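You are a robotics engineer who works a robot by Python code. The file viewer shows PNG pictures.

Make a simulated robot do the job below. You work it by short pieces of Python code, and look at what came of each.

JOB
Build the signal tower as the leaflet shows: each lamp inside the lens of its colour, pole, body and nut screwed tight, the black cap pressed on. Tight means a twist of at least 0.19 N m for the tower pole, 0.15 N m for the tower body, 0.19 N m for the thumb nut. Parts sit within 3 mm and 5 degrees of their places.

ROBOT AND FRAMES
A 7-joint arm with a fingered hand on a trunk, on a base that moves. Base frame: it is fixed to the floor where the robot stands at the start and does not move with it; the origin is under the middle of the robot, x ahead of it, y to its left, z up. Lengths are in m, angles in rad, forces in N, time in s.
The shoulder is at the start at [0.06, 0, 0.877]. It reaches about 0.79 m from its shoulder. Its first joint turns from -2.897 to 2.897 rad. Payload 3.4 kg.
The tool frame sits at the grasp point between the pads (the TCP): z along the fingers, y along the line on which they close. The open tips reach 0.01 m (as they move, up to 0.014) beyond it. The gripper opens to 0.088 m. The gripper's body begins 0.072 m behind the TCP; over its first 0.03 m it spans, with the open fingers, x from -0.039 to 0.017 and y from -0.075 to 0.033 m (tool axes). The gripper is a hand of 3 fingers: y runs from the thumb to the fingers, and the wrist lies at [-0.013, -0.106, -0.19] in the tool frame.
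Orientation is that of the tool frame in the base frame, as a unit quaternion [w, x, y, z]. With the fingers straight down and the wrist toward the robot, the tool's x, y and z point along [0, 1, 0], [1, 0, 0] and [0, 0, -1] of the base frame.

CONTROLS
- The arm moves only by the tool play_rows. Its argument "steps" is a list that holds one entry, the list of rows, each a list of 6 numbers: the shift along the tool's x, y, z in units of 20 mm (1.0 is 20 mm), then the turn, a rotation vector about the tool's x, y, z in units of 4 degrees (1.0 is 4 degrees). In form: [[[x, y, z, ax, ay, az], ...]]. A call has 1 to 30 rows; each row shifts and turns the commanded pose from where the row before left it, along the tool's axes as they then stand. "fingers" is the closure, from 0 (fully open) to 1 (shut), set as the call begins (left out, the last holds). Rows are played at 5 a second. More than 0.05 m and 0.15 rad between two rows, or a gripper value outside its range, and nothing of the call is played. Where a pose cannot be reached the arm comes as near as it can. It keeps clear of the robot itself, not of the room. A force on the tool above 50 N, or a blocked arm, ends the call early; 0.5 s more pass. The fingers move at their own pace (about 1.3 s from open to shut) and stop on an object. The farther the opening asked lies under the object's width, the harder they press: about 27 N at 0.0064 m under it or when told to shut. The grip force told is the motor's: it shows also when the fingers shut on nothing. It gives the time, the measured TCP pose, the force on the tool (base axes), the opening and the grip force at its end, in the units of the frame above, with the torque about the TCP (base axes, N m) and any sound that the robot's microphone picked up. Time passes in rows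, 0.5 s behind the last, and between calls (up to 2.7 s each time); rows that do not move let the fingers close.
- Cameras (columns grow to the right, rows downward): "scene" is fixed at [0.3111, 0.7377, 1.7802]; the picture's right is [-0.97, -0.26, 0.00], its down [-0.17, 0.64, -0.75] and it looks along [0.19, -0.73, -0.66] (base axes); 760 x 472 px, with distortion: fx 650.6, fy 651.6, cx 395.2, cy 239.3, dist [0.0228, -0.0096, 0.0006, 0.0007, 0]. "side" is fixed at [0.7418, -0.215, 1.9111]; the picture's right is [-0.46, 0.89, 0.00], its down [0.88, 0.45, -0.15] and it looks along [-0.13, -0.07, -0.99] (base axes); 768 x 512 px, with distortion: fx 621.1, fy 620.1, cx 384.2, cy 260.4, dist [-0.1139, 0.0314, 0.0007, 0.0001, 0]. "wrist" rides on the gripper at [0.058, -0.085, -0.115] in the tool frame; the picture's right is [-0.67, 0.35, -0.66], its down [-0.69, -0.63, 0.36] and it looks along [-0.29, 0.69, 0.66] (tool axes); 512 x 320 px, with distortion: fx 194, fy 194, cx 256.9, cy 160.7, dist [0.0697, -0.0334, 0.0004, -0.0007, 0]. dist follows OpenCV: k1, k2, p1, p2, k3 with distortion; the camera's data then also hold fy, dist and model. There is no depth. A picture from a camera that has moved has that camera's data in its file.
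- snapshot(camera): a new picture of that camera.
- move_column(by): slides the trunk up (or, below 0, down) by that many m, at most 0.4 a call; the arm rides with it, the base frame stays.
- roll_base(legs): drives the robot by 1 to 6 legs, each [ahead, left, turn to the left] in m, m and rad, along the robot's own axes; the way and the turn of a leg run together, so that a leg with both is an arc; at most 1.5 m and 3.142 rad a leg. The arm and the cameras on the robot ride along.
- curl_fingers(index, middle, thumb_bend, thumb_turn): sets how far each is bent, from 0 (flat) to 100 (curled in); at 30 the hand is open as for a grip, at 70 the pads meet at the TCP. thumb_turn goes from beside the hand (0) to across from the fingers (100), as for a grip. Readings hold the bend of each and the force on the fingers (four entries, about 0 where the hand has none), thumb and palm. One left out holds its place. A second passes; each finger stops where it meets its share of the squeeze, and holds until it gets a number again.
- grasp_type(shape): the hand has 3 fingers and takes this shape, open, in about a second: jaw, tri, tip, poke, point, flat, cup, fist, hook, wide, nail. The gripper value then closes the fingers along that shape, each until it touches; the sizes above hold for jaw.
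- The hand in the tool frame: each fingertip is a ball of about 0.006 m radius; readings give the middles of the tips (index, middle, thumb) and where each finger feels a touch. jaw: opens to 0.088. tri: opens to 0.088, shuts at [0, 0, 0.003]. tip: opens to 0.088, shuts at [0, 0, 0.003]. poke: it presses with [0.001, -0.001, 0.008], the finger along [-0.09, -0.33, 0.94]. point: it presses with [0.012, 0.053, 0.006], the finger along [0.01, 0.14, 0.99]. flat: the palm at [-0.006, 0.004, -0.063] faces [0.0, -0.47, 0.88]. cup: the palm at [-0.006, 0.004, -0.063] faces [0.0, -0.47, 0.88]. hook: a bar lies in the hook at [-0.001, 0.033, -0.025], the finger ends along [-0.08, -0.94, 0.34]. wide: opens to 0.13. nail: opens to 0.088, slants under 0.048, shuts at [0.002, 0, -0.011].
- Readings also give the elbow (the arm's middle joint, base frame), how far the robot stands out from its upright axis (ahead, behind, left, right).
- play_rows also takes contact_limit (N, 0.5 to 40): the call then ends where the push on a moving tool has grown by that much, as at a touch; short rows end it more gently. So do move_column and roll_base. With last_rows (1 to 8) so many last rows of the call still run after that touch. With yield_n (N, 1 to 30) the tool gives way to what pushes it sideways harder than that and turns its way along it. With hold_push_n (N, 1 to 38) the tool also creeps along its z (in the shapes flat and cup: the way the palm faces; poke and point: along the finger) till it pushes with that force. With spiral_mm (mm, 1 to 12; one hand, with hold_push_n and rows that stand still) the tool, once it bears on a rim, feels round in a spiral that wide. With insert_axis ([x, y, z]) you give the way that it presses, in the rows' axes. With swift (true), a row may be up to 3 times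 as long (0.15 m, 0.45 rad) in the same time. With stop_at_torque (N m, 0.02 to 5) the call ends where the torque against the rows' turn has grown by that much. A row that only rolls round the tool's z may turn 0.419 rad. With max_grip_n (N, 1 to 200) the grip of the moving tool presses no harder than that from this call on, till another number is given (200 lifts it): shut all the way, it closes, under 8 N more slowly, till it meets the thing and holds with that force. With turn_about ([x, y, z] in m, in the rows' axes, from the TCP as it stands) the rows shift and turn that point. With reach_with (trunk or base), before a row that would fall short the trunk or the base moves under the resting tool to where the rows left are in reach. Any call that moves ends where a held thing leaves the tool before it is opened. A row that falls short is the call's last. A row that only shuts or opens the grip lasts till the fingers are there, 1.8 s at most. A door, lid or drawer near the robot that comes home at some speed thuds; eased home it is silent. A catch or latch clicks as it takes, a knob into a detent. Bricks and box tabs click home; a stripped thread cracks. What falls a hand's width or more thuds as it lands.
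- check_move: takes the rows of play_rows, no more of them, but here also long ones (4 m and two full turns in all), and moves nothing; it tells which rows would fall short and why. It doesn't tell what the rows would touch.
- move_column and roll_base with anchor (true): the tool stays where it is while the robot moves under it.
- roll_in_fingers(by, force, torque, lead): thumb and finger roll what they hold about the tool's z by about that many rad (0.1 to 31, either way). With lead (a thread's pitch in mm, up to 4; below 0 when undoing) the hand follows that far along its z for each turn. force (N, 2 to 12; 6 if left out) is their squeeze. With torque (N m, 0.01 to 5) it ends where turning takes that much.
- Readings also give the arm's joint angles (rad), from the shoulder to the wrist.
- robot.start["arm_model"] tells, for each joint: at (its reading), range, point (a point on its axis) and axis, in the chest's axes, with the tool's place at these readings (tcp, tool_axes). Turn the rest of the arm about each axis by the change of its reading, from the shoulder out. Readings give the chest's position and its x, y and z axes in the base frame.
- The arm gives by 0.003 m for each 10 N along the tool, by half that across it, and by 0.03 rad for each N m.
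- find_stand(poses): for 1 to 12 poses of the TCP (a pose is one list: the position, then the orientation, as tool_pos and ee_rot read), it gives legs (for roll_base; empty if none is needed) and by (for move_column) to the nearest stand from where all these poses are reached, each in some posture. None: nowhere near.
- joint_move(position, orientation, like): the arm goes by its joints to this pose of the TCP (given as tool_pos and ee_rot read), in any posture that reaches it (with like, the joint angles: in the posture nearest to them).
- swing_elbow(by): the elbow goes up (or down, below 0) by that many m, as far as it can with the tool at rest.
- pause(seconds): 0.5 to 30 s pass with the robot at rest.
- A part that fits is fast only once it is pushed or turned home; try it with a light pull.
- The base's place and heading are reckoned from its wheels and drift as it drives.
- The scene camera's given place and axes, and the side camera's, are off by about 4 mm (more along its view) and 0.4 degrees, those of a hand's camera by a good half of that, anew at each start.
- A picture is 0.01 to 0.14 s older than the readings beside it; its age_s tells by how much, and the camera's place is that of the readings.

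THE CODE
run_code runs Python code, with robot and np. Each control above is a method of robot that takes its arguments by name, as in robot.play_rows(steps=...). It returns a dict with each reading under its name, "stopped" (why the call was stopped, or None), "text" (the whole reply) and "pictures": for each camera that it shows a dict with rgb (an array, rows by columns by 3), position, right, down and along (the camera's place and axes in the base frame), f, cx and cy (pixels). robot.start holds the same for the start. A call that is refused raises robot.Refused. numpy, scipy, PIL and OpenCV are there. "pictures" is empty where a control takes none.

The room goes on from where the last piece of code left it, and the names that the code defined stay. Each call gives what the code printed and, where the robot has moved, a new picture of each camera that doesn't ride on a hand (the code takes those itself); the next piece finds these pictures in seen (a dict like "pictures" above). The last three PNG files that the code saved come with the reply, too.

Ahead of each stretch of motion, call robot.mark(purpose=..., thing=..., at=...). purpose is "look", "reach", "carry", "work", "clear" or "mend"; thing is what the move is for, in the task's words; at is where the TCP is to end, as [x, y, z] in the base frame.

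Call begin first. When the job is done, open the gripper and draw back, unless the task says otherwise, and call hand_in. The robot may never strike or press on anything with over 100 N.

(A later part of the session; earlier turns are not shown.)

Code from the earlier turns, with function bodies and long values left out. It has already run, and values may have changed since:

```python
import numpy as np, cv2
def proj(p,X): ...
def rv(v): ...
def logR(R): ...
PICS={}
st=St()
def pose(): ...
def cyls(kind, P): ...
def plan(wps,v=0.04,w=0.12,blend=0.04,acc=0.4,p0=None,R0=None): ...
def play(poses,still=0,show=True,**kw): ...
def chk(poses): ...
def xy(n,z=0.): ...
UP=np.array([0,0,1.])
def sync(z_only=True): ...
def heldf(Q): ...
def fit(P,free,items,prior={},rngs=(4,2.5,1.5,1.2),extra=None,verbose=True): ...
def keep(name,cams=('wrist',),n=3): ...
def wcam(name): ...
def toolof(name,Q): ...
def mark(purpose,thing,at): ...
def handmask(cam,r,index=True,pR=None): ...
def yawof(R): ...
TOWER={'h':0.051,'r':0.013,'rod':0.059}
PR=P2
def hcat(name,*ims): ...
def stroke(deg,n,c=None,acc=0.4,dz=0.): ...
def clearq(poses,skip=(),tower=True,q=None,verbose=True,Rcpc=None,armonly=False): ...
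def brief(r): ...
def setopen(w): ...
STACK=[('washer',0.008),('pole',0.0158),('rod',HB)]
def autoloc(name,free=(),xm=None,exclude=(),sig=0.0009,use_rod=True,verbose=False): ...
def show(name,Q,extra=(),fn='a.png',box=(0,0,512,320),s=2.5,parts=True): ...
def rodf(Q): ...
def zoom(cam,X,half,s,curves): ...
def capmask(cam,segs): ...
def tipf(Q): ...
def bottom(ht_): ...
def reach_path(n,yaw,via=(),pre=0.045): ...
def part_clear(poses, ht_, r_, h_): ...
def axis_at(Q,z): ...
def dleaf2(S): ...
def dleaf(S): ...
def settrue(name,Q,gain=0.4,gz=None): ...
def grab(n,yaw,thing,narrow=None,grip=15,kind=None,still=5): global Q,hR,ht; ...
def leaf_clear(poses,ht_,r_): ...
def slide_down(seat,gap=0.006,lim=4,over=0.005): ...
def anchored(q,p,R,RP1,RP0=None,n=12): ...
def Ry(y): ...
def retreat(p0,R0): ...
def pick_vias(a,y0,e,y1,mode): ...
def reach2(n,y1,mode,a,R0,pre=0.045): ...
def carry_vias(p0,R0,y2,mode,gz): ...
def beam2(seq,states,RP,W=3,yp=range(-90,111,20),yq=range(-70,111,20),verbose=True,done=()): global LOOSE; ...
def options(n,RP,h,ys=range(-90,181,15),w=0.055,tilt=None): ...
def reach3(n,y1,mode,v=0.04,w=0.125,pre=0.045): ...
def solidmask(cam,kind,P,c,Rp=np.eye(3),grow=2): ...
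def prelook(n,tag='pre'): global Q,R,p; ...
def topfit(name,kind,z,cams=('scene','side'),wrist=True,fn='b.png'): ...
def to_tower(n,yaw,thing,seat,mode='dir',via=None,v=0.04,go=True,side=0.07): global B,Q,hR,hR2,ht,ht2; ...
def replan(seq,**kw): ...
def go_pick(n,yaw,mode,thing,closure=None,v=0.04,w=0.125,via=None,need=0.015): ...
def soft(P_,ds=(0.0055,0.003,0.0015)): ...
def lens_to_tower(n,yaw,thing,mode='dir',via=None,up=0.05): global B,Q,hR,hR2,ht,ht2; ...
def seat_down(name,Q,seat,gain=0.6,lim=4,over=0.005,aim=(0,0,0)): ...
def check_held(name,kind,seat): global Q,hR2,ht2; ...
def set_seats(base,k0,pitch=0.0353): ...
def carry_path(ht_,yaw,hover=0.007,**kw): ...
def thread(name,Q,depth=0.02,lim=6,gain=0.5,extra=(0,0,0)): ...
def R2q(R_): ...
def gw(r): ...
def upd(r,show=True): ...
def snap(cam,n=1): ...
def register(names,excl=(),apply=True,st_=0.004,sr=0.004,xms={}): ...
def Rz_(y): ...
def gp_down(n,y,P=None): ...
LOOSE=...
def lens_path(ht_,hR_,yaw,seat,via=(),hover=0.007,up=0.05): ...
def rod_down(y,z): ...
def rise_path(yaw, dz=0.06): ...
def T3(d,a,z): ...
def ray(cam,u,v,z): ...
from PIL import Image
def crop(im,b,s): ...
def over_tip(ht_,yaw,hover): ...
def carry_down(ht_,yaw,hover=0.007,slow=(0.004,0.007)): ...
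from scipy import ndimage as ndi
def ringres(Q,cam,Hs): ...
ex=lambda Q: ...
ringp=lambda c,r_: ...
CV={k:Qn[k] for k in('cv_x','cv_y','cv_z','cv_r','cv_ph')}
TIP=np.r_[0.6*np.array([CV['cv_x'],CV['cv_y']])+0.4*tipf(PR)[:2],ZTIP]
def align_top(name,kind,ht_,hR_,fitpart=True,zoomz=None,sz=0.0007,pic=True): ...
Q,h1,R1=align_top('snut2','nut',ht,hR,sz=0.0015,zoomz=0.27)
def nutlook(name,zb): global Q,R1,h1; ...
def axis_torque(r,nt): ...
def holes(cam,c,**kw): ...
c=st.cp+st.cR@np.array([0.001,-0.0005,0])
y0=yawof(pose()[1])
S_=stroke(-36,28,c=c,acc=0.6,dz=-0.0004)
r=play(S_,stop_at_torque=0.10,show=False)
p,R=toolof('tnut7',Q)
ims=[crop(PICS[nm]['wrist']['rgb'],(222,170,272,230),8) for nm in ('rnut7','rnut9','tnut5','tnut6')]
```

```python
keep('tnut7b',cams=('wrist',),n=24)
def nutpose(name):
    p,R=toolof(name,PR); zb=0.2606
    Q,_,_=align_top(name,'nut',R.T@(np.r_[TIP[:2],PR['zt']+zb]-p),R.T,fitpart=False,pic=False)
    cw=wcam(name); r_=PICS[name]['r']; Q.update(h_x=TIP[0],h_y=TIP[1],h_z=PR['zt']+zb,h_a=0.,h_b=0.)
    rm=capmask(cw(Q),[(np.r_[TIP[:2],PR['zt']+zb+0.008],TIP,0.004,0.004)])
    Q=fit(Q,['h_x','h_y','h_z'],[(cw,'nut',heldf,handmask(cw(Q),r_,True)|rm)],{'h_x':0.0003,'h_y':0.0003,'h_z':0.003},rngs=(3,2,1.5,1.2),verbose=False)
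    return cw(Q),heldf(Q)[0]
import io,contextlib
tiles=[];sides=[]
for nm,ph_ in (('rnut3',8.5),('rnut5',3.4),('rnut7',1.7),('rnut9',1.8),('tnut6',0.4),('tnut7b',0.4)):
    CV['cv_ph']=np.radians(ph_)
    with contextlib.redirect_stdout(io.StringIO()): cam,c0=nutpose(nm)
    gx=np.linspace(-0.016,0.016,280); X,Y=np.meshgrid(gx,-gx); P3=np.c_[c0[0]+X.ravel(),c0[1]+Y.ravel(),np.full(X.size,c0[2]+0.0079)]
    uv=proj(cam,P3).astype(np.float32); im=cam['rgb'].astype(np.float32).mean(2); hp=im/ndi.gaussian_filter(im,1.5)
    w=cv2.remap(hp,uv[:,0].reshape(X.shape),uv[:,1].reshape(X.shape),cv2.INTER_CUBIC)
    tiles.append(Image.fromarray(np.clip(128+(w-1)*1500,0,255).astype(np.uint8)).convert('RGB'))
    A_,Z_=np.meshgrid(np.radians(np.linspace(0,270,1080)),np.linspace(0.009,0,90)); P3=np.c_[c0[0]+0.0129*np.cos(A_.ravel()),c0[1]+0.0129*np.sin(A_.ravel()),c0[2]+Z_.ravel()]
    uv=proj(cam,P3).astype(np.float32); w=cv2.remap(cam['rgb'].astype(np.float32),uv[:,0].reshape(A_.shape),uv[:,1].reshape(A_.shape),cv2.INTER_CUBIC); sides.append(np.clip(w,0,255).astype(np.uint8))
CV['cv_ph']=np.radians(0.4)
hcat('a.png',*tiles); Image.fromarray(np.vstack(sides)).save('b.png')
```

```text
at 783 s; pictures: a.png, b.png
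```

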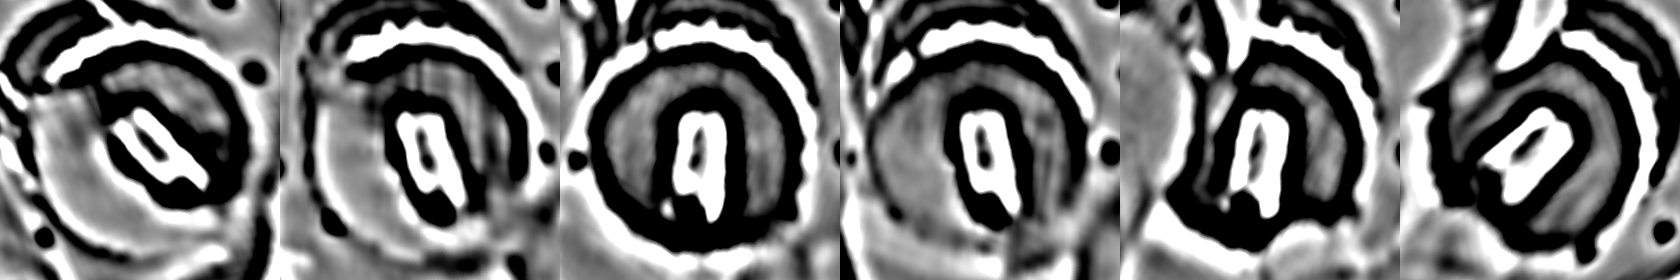

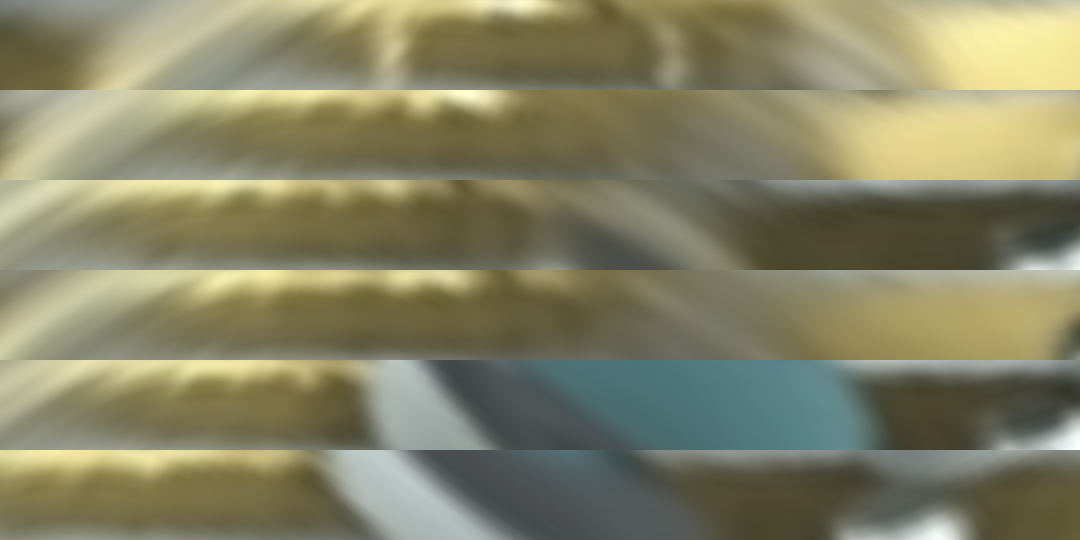

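```python
NCm=np.r_[TIP[:2]-0.0001,0]+np.array([0.0007,0.0002,0])
Rt=Rz_(-45); t=NCm+Rt@np.array([-0.0008,0.0002,0]); t[2]=1.0519
W=[(st.cp+UP*0.001,st.cR),(st.cp+UP*0.002,st.cR)]; p1=W[-1][0]
for f_ in (0.08,0.24,0.42,0.6,0.78,0.92,1.0):
    W.append((p1+(t-p1)*f_+UP*0.001*np.sin(np.pi*f_),rv(logR(Rt@st.cR.T)*f_)@st.cR))
print(np.round((t-st.cp)*1e3,1))
mark('mend','brass thumb nut',t)
r=play(W,fingers=0.55,show=False); brief(r); print(r['fingertips'],r.get('touch'))
if r['stopped']: sync(False)
zb=nutlook('rnut10',0.2605)
```

```text
[1.6 0.2 3. ]
rows 9 meas-cmd mm [-0.2 -1.6  1.2] mrad [-6.3  0.7 -6. ]
  t 785.0 stop None | F [0.5, -1.2, -1.4] M [-0.03, 0.01, -0.01] fing [0.1, 0.1, 0.0, 0.0, 0.1, 0.0] w 0.0404 yaw -45 z 1.0531 []
[[0.0003, 0.0259, 0.003], [-0.0066, -0.0028, -0.0397], [0.0005, -0.0255, 0.0021]] None
n [20, 63] med px [0.11, 0.28]
holes 2 rms 0.01 phase 0.1 true-meas [ 0.5  0.4 -1. ] true-cmd [ 0.3 -1.2  0.2]
part - tip [  0.46   0.59 -17.06] bottom 259.9
n [63] med px [0.26]
nut bottom 260.7 off [-0.2 -0. ] in tool [ 0.3 -1.7  9.9] tcp 270.7 {'h_x': 0.14, 'h_y': 0.28, 'h_z': 0.36, 'h_a': 8.49, 'h_b': 9.25}
at 785 s; pictures: scene, side, a.png
```

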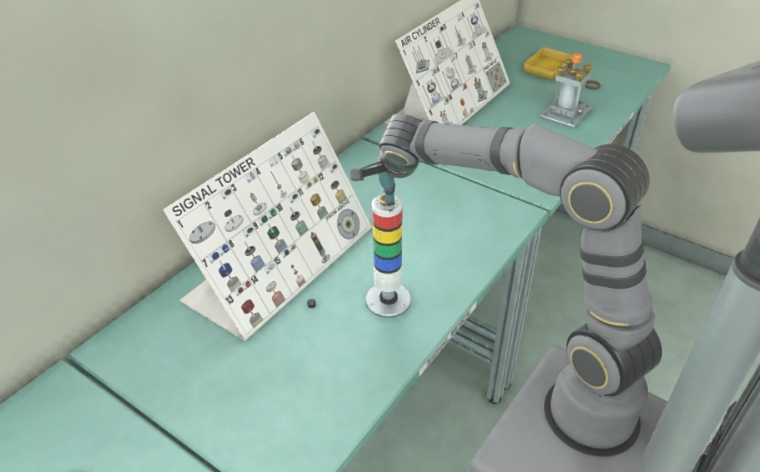

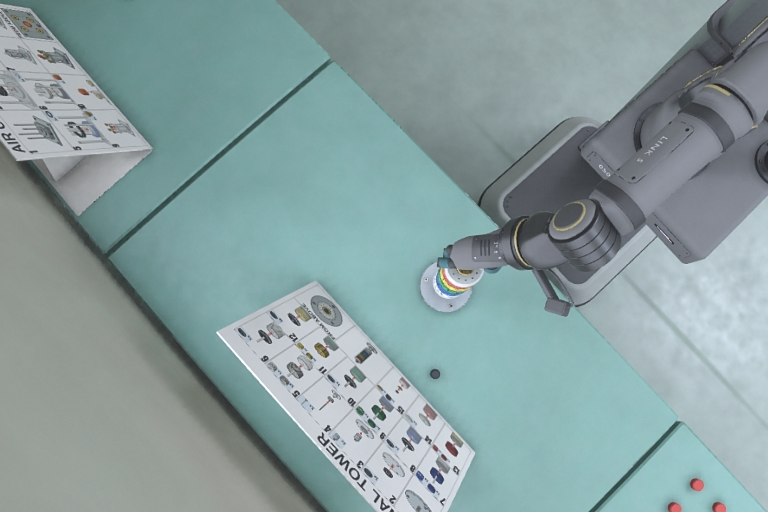

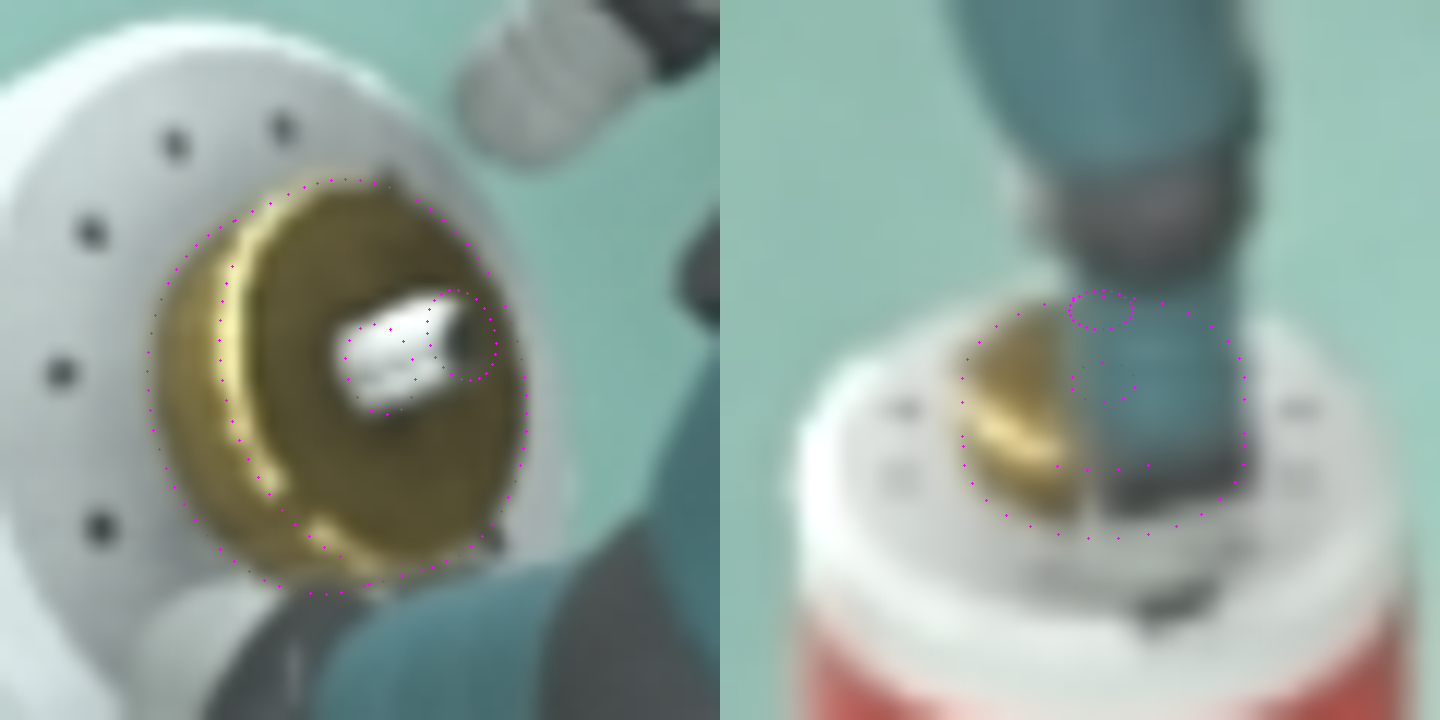

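```python
mark('work','brass thumb nut',st.cp-UP*0.002)
r=play([(st.cp-UP*0.0011-st.cR[:,1]*0.0005,st.cR)],still=8,fingers=1.0,max_grip_n=200,show=False); brief(r); print(r['fingertips'],r.get('touch'),r['grip_force'],r.get('mean force'))
if r['stopped']: sync(False)
zb=nutlook('rnut11',0.2605)
```

```text
rows 9 meas-cmd mm [ 1.1 -2.2  6. ] mrad [-5.  -5.2 -6. ]
  t 787.4 stop None | F [-1.2, -1.3, 9.0] M [-0.06, 0.0, -0.05] fing [31.8, 0.1, 0.1, 0.1, 20.9, 0.0] w 0.0131 yaw -45 z 1.0568 []
[[0.0014, 0.009, 0.0021], [-0.0075, -0.0023, -0.0486], [-0.0008, -0.0123, 0.0012]] [[0.0, 0.0099, 0.008], None, [-0.0011, -0.015, 0.0079]] 25.0 [-0.59, -0.49, 3.23]
n [20, 62] med px [0.12, 0.25]
holes 6 rms 0.10 phase 0.0 true-meas [-0.4  0.  -0.4] true-cmd [ 0.8 -2.2  5.6]
part - tip [ -0.34   0.33 -16.49] bottom 260.4
n [47] med px [0.19]
nut bottom 260.7 off [-0.1 -0. ] in tool [ 0.3 -2.3 14.2] tcp 274.9 {'h_x': 0.16, 'h_y': 0.29, 'h_z': 0.48, 'h_a': 9.68, 'h_b': 9.61}
at 787 s; pictures: scene, side, a.png
```

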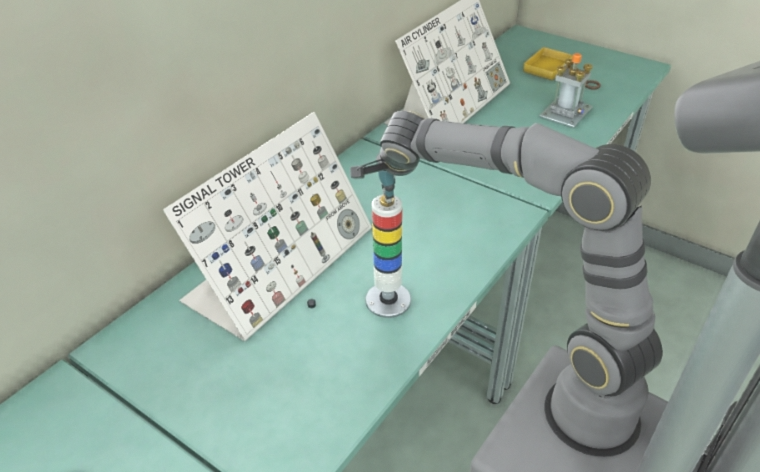

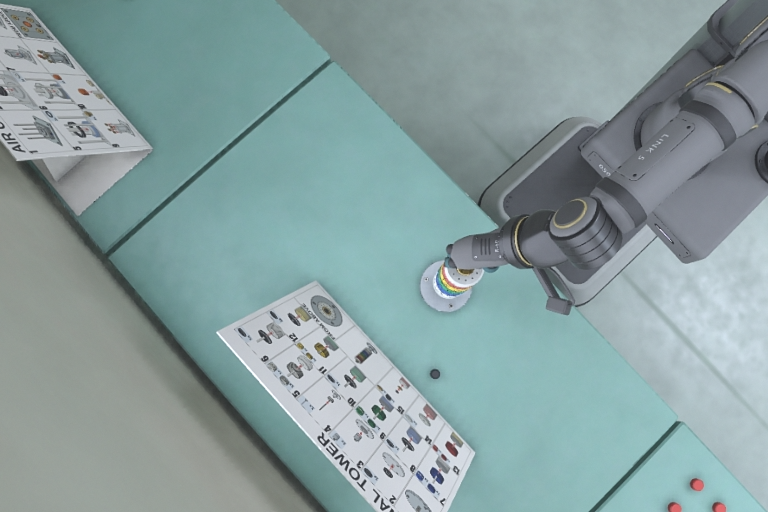

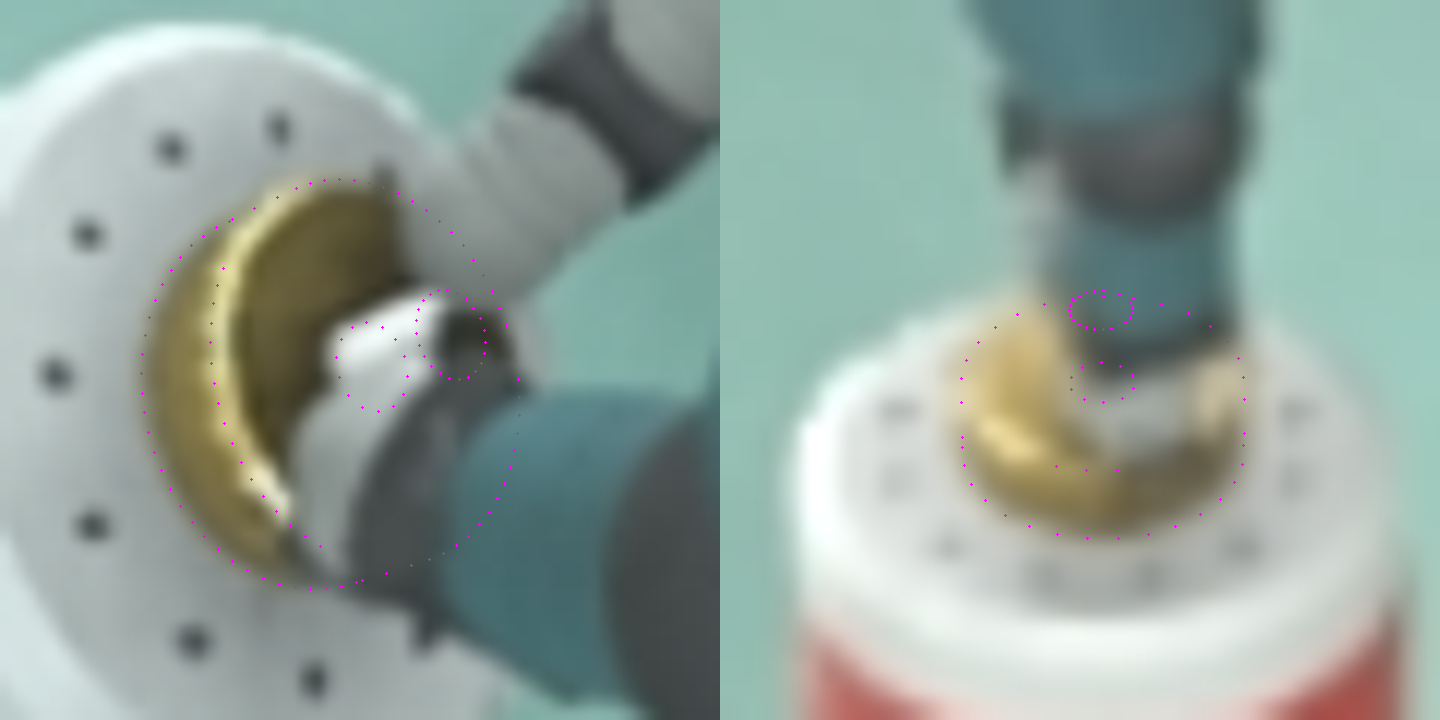

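```python
c=st.cp+st.cR@np.array([0.0003,-0.0021,0]); y0=yawof(pose()[1])
S_=stroke(-34,9,c=c,acc=0.5,dz=0.); S_=[(p_-UP*0.004*min(1,(i+1)/3),R_) for i,(p_,R_) in enumerate(S_)]
r=play(S_,stop_at_torque=0.29,show=False); brief(r); print(r['fingertips'],r.get('touch'),r['grip_force'],r.get('mean force'),'turned %.1f'%(y0-yawof(pose()[1])))
if r['stopped']: sync(False)
print([l for l in r['text'].split('\n') if 'sound' in l or 'heard' in l or 'crack' in l])
zb=nutlook('tnut8',0.2605); p,R=toolof('tnut8',Q); print(axis_torque(r,R.T@(heldf(Q)[0]-p)))
```

```text
rows 9 meas-cmd mm [ 4.2 -3.7  8.9] mrad [-15.  -12.9   8.1]
  t 790.9 stop None | F [11.1, -7.9, 16.1] M [-0.21, -0.09, 0.2] fing [55.6, 0.0, 0.0, 0.0, 24.9, 0.0] w 0.0125 yaw -79 z 1.0557 []
[[0.0024, 0.0072, 0.001], [-0.0075, -0.0023, -0.0486], [-0.0095, -0.0113, -0.0003]] [[-0.0004, 0.0079, 0.0075], None, [-0.0089, -0.0149, 0.0079]] 26.9 None turned 33.2
[]
n [9, 61] med px [0.39, 0.27]
holes 5 rms 0.04 phase -4.4 true-meas [ 0.3 -0.8 -0.2] true-cmd [ 4.5 -4.6  8.7]
part - tip [  0.53  -0.62 -17.47] bottom 259.5
n [52] med px [0.24]
nut bottom 260.6 off [-0. -0.] in tool [-3.8 -4.2 13.3] tcp 274.0 {'h_x': 0.23, 'h_y': 0.23, 'h_z': 0.48, 'h_a': 9.48, 'h_b': 9.48}
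(np.float64(0.22776885970418714), array([ 12.3827,   6.3839, -15.8349]))
at 791 s; pictures: scene, side, a.png
```

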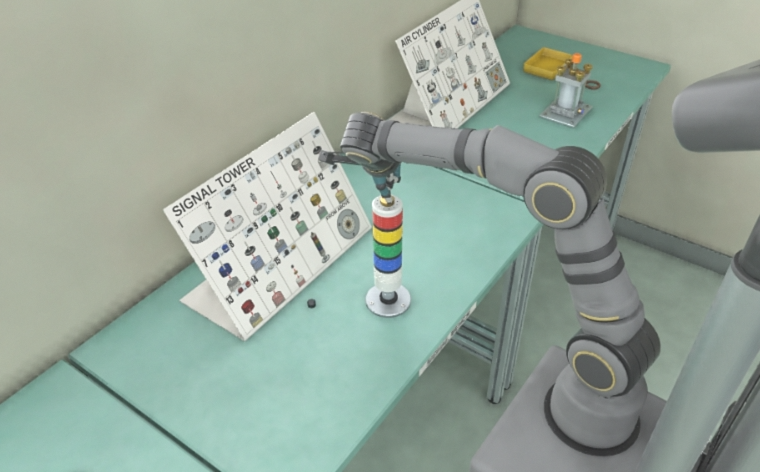

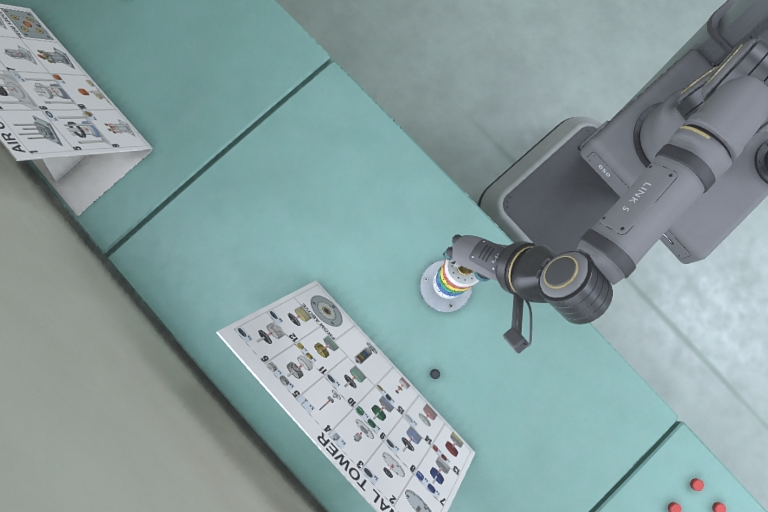

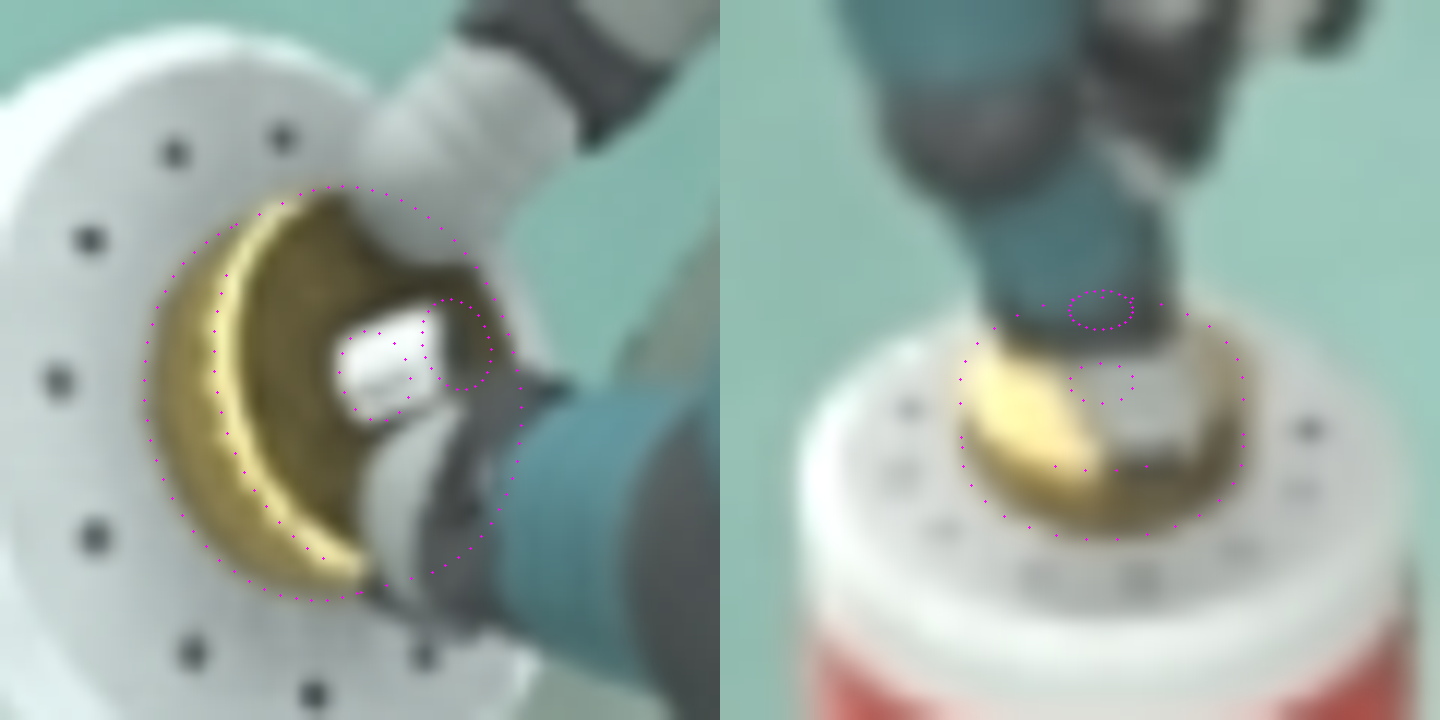

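```python
nt=R.T@(heldf(Q)[0]-p)
for i in range(2):
    r=upd(robot.pause(seconds=0.5),False); brief(r); print(r['fingertips'],r.get('touch'),r.get('mean force'),axis_torque(r,nt))
CV['cv_ph']=np.radians(-4.4)
zb=nutlook('tnut9',0.2605); p,R=toolof('tnut9',Q); print(axis_torque(r,R.T@(heldf(Q)[0]-p))); print(r['text'][-120:])
```

```text
t 791.4 stop None | F [10.6, -7.1, 16.1] M [-0.25, -0.08, 0.27] fing [55.9, 0.1, 0.0, 0.0, 24.8, 0.0] w 0.0125 yaw -79 z 1.0557 []
[[0.0024, 0.0072, 0.001], [-0.0075, -0.0023, -0.0486], [-0.0095, -0.0113, -0.0003]] [[0.0, 0.0078, 0.0069], None, [-0.0089, -0.0154, 0.0083]] [11.22, -6.62, 16.31] (np.float64(0.30232998389007615), array([ 12.316 ,   5.103 , -16.0625]))
  t 791.9 stop None | F [11.0, -6.7, 17.0] M [-0.22, -0.11, 0.23] fing [56.0, 0.0, 0.1, 0.0, 24.9, 0.0] w 0.0125 yaw -79 z 1.0557 []
[[0.0024, 0.0072, 0.001], [-0.0075, -0.0023, -0.0486], [-0.0095, -0.0113, -0.0003]] [[0.0004, 0.0085, 0.0076], None, [-0.0091, -0.0151, 0.008]] [11.09, -6.95, 16.56] (np.float64(0.2606862280282187), array([ 12.2398,   5.4518, -16.3092]))
n [9, 61] med px [0.35, 0.26]
holes 6 rms 0.03 phase -4.5 true-meas [ 0.3 -0.8 -0.2] true-cmd [ 4.5 -4.6  8.7]
part - tip [  0.52  -0.63 -17.47] bottom 259.4
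n [50] med px [0.24]
nut bottom 260.6 off [-0. -0.] in tool [-3.8 -4.2 13.3] tcp 274.0 {'h_x': 0.23, 'h_y': 0.23, 'h_z': 0.48, 'h_a': 9.48, 'h_b': 9.49}
(np.float64(0.26078066196096217), array([ 12.2398,   5.4518, -16.3092]))
ition: [0.1217, 0.102, 1.038]
chest axes: [[0.9359, -0.3522, -0.0004], [0.3522, 0.9359, -0.0004], [0.0005, 0.0002, 1.0]]
at 792 s; pictures: scene, side, a.png
```

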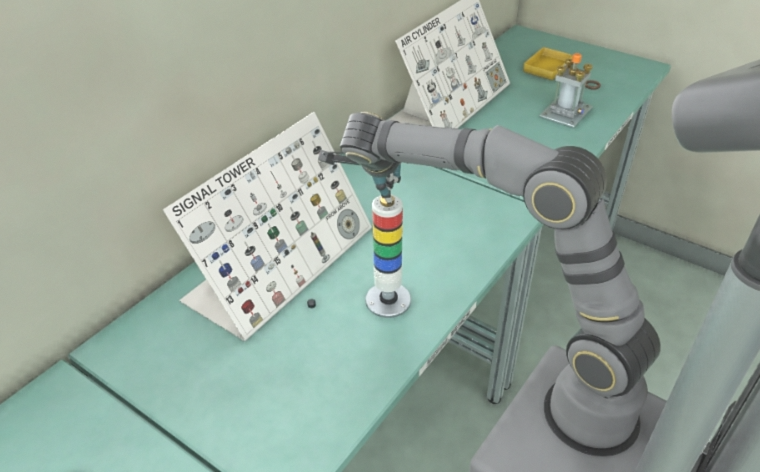

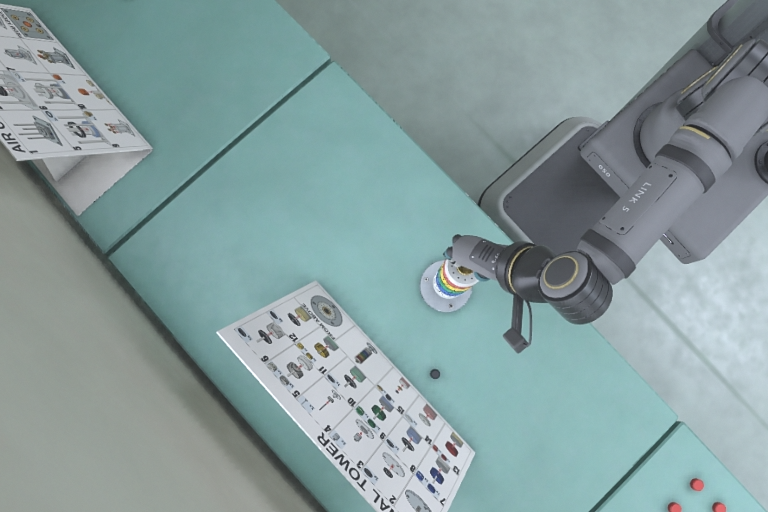

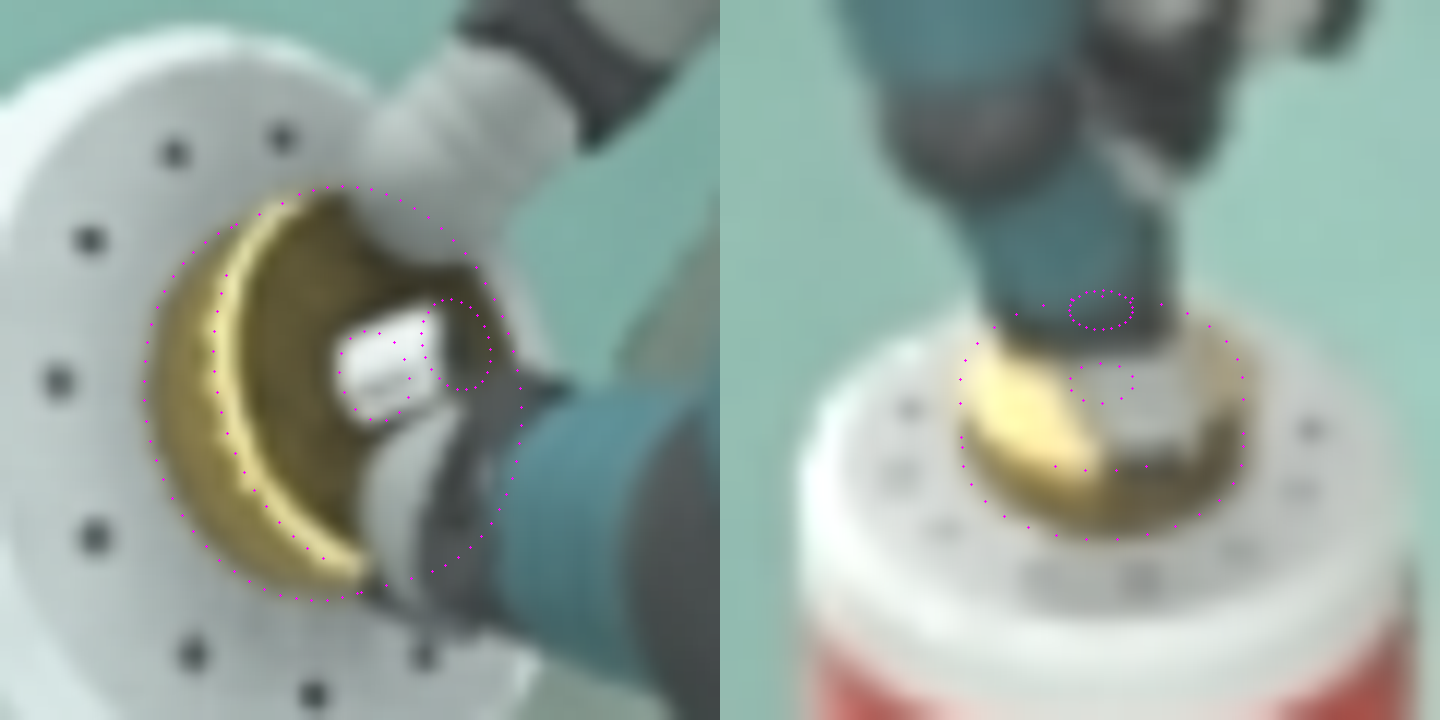

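```python
STACK.append(('nut',0.2605)); TOWER['h']=0.2605
p,R=toolof('tnut9',Q); pm,Rm=pose(); setopen(0.038)
def to_cap(yaw):
    g,Rg=gp_down('cap',yaw); R0=Rz_(-79); p0=np.r_[(0.5*pm+0.5*st.cp)[:2],pm[2]]
    P_=[(p0+UP*0.001,st.cR),(p0+UP*0.005,st.cR),(p0+UP*0.014,st.cR)]
    P_+=plan([(p0+UP*0.04,st.cR),(np.r_[(0.15*p0+0.85*g)[:2],1.075],Rg),(g+UP*0.11,Rg),(g+UP*0.045,Rg)],p0=P_[-1][0],R0=st.cR,v=0.04,w=0.115,blend=0.04,acc=0.4)
    return P_,g,Rg
for yaw in (-45,-55,-65,-75):
    A,g,Rg=to_cap(yaw); print(yaw,end=' '); qs=clearq(A[3:]+[(g,Rg)],skip=('cap',))
```

```text
-45 n 14 err 0 lim 0.58(j6) step 0.10 q [-0.07  1.05  0.17  1.18 -1.03  0.77  1.62] sw -8 | leaf 17(r13,s1), trod 25(r0,s6), tower 34(r0,s6)
-55 n 13 err 0 lim 0.57(j6) step 0.13 q [-0.09  1.11  0.18  1.06 -0.99  0.92  1.71] sw -9 | leaf 21(r12,s1), trod 24(r0,s6), tower 33(r0,s6)
-65 n 13 err 0 lim 0.49(j6) step 0.19 q [-0.12  1.19  0.19  0.9  -0.94  1.08  1.78] sw -10 | trod 24(r0,s6), leaf 26(r12,s0), tower 33(r0,s6)
-75 n 13 err 0 lim 0.21(j4) step 0.46 q [-0.15  1.32  0.19  0.67 -0.89  1.26  1.82] sw -10 | trod 24(r0,s6), leaf 30(r12,s0), tower 33(r0,s6)
at 792 s; pictures: none, as the robot has not moved
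```

```python
YC=-60
A,g,Rg=to_cap(YC); clearq(A[3:]+[(g,Rg)],skip=('cap',))
mark('clear','brass thumb nut',A[3][0])
if chk(A):
    r=play(A[:3],fingers=0.55,show=False); brief(r); print(r['fingertips'])
    if not r['stopped'] and max(r['finger forces'])<1:
        keep('nutfree',cams=('wrist','scene'),n=4)
        mark('reach','black cap',g)
        r=play(A[3:],show=False); brief(r); print(r['joint angles'],r['fingertips'])
        keep('precap',cams=('wrist','scene','side'),n=4); Q=autoloc('precap',verbose=True); show('precap',Q)
        p,R=toolof('precap',Q); print(np.round((p-pose()[0])*1e3,1),np.round((p-st.cp)*1e3,1))
```

```text
n 13 err 0 lim 0.55(j6) step 0.16 q [-0.11  1.15  0.19  0.98 -0.97  1.    1.74] sw -9 | leaf 24(r12,s1), trod 24(r0,s6), tower 33(r0,s6)
every row is in reach
rows 3 meas-cmd mm [ 0.6 -1.8  1.5] mrad [-2.1 -1.8  0.1]
  t 793.1 stop None | F [-0.2, -0.3, 0.2] M [-0.02, 0.02, 0.02] fing [0.1, 0.0, 0.0, 0.0, 0.0, 0.0] w 0.04 yaw -79 z 1.0712 []
[[0.0001, 0.0261, 0.0031], [-0.007, -0.0026, -0.0407], [0.0001, -0.0267, 0.002]]
rows 12 meas-cmd mm [ 3.1 -2.   1.2] mrad [-6.  -0.5 -1.2]
  t 796.0 stop None | F [0.3, -0.8, 0.0] M [0.0, 0.01, 0.0] fing [0.1, 0.1, 0.1, 0.0, 0.0, 0.1] w 0.0399 yaw -60 z 0.8375 []
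[-0.073, 1.079, 0.246, 0.972, -0.977, 1.073, 1.684] [[0.0001, 0.0261, 0.0031], [-0.007, -0.0026, -0.0407], [0.0001, -0.0267, 0.002]]
  fit {'cap': (51, 0.15), 'stud': (56, 0.47)}
[-0.1 -0.9  0.7] [ 3.  -2.9  1.9]
at 796 s; pictures: scene, side, a.png
```

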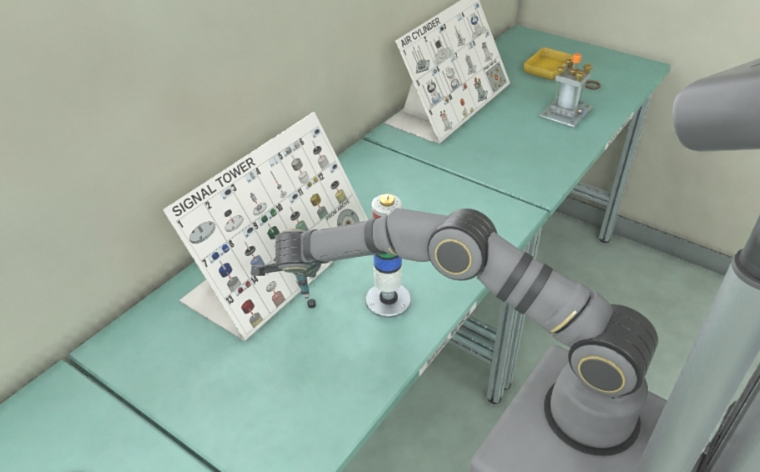

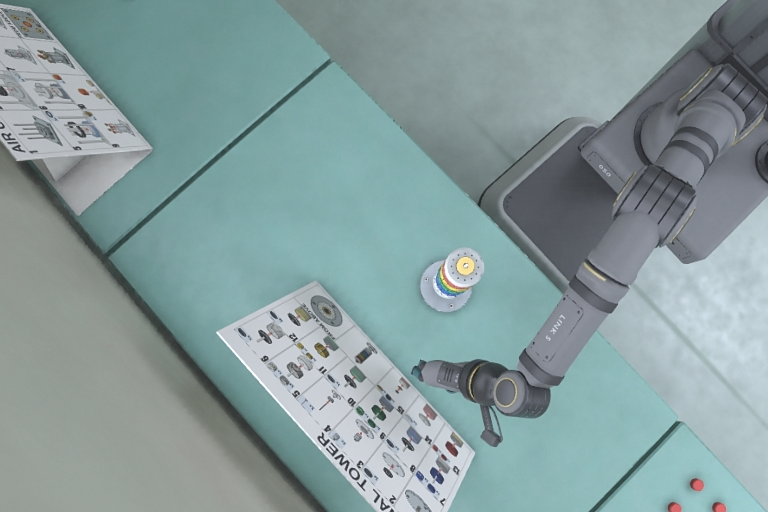

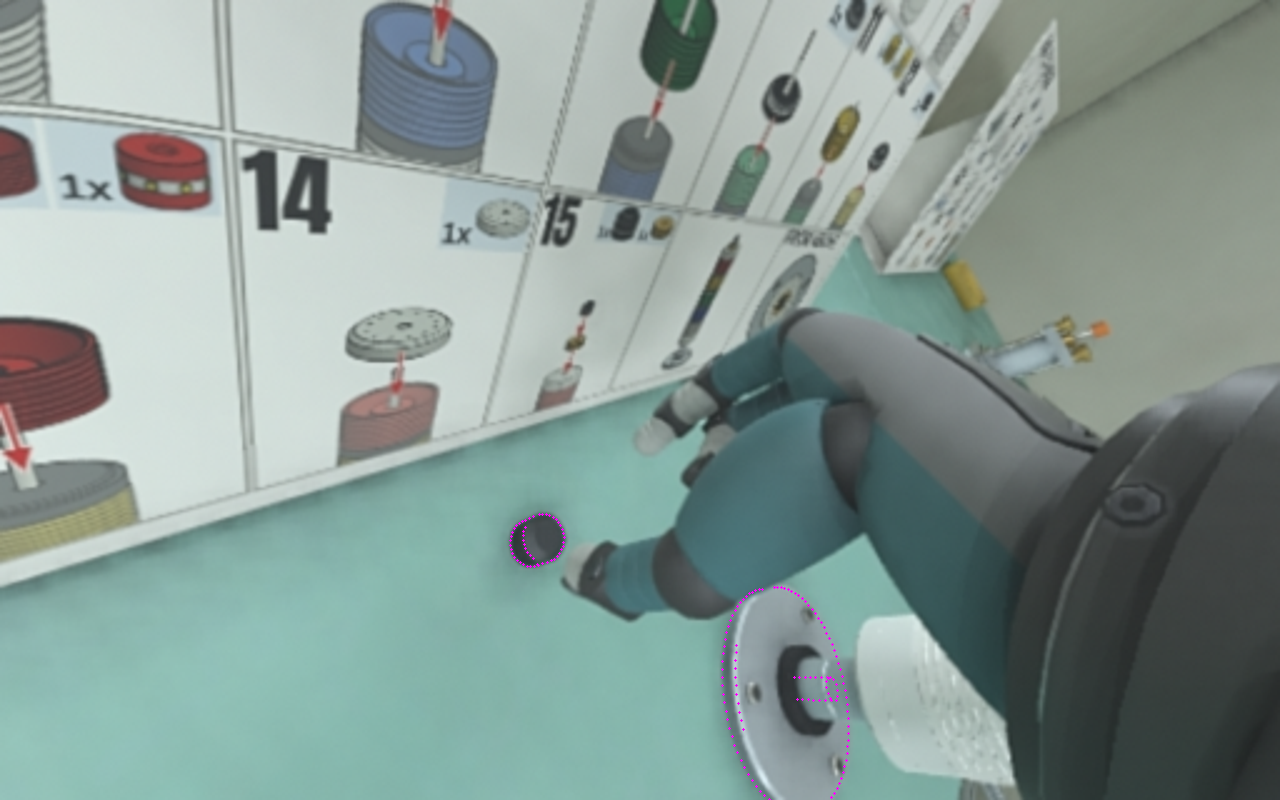

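```python
keep('precap',cams=('wrist','scene','side'),n=12)
L=[]
for nm in ('prenut','lnut','precap'):
    LOOSE.add('cap'); Qx=autoloc(nm,xm=(solidmask(wcam(nm)(PR),'nut',PR,xy('nut'),grow=3) if nm!='precap' else None)); cam=wcam(nm)(Qx); c0=xy('cap')
    cam=dict(cam); cam['rgb']=np.clip((cam['rgb'].astype(float)-30)*2.2,0,255)
    ph=np.linspace(0,2*np.pi,40)
    L.append(zoom(cam,c0+UP*0.005,22 if nm=='lnut' else 16,13 if nm=='lnut' else 18,[ringp(c0,0.0087),ringp(c0+UP*0.008,0.0087),ringp(c0+UP*0.012,0.006)]))
hcat('a.png',*L)
```

```text
Traceback (most recent call last):
  File "code235", line 8, in <module>
    L.append(zoom(cam,c0+UP*0.005,22 if nm=='lnut' else 16,13 if nm=='lnut' else 18,[ringp(c0,0.0087),ringp(c0+UP*0.008,0.0087),ringp(c0+UP*0.012,0.006)]))
             ~~~~^^^^^^^^^^^^^^^^^^^^^^^^^^^^^^^^^^^^^^^^^^^^^^^^^^^^^^^^^^^^^^^^^^^^^^^^^^^^^^^^^^^^^^^^^^^^^^^^^^^^^^^^^^^^^^^^^^^^^^^^^^^^^^^^^^^^^^^^^
  File "code86", line 11, in zoom
    u,v=proj(cam,X)[0]; box=(int(u-half),int(v-half),int(u+half),int(v+half)); return view(None,cam,box,s,curves=curves)
                                                                                      ~~~~^^^^^^^^^^^^^^^^^^^^^^^^^^^^^^
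  File "code10", line 4, in view
    im=Image.fromarray(p['rgb'] if gamma is None else (255*(p['rgb']/255.)**gamma).astype(np.uint8)).crop(box)
       ~~~~~~~~~~~~~~~^^^^^^^^^^^^^^^^^^^^^^^^^^^^^^^^^^^^^^^^^^^^^^^^^^^^^^^^^^^^^^^^^^^^^^^^^^^^^^
TypeError: Cannot handle this data type: (1, 1, 3), <f8
at 796 s; pictures: none, as the robot has not moved
```

```python
L=[];CC=[]
for nm in ('prenut','lnut','precap'):
    Qx=autoloc(nm,xm=(solidmask(wcam(nm)(PR),'nut',PR,xy('nut'),grow=3) if nm!='precap' else None)); cam=wcam(nm)(Qx); c0=xy('cap')
    cam=dict(cam); cam['rgb']=np.clip((cam['rgb'].astype(float)-30)*2.2,0,255).astype(np.uint8); CC.append(cam)
    L.append(zoom(cam,c0+UP*0.005,22 if nm=='lnut' else 16,13 if nm=='lnut' else 18,[ringp(c0,0.0087),ringp(c0+UP*0.008,0.0087),ringp(c0+UP*0.012,0.006)]))
hcat('a.png',*L)
```

```text
at 796 s; pictures: a.png
```

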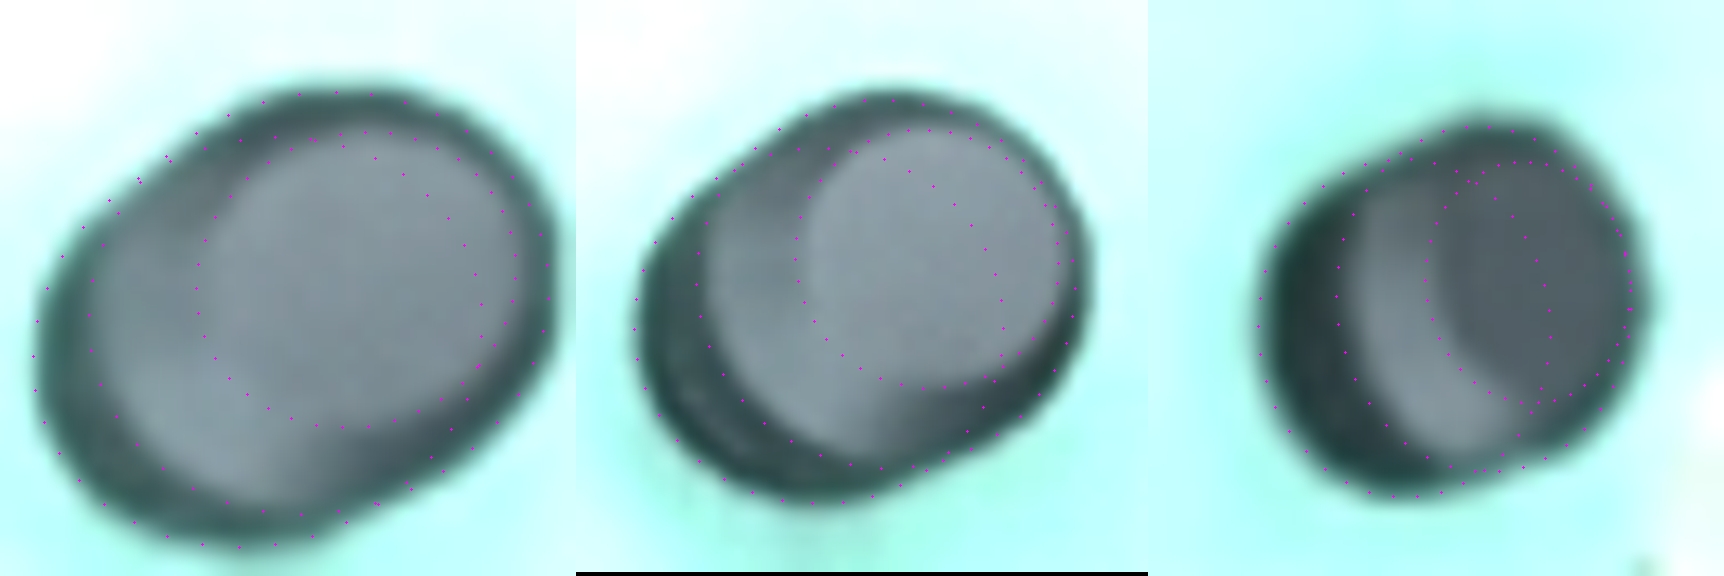

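```python
PR.update(ca_r2=0.0057,ca_h2=0.0123); PR['ca_h']=0.009
_cyls0=cyls
def cyls(kind,P):
    if kind=='cap': return [(0,P['ca_r'],0,P['ca_h']),(0,P.get('ca_r2',0.0057),0,P.get('ca_h2',0.0123))]
    return _cyls0(kind,P)
Q=autoloc('precap',verbose=True); settrue('precap',Q,gain=0.5,gz=0.3)
g,Rg=gp_down('cap',YC); g=g+Rg@np.array([-0.0003,-0.0003,0]); g[2]=PR['zt']+0.0101
r=play(plan([(g+UP*0.02,Rg),(g,Rg)],v=0.012,acc=0.35),show=False); brief(r); print(r['fingertips'])
keep('lcap',n=4); Q=autoloc('lcap',verbose=True); p,R=toolof('lcap',Q)
print('cap in tool',np.round(R.T@(xy('cap')-p)*1e3,1),'true-meas',np.round((p-pose()[0])*1e3,1), 'tilt',np.round(logR(R@Rg.T)*1e3,1)); show('lcap',Q,box=(190,140,310,260),s=7)
```

```text
fit {'cap': (50, 0.21), 'stud': (56, 0.42)}
true-cmd [ 3.  -2.9  1.9] [-7.7  2.6 -1.1]
rows 6 meas-cmd mm [0.2 0.2 0.5] mrad [ 4.3 -3.6 -1.2]
  t 797.6 stop None | F [-0.2, -0.4, -0.8] M [-0.01, -0.03, -0.02] fing [0.0, 0.0, 0.0, 0.0, 0.1, 0.0] w 0.0399 yaw -60 z 0.7921 []
[[0.0001, 0.0261, 0.0031], [-0.007, -0.0026, -0.0407], [0.0001, -0.0267, 0.002]]
  fit {'cap': (65, 0.24), 'stud': (60, 0.42)}
cap in tool [-0.2 -1.1 11.5] true-meas [ 0.2 -0.2  0.9] tilt [ 3.5 -2.1 -2.2]
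at 798 s; pictures: scene, side, a.png
```

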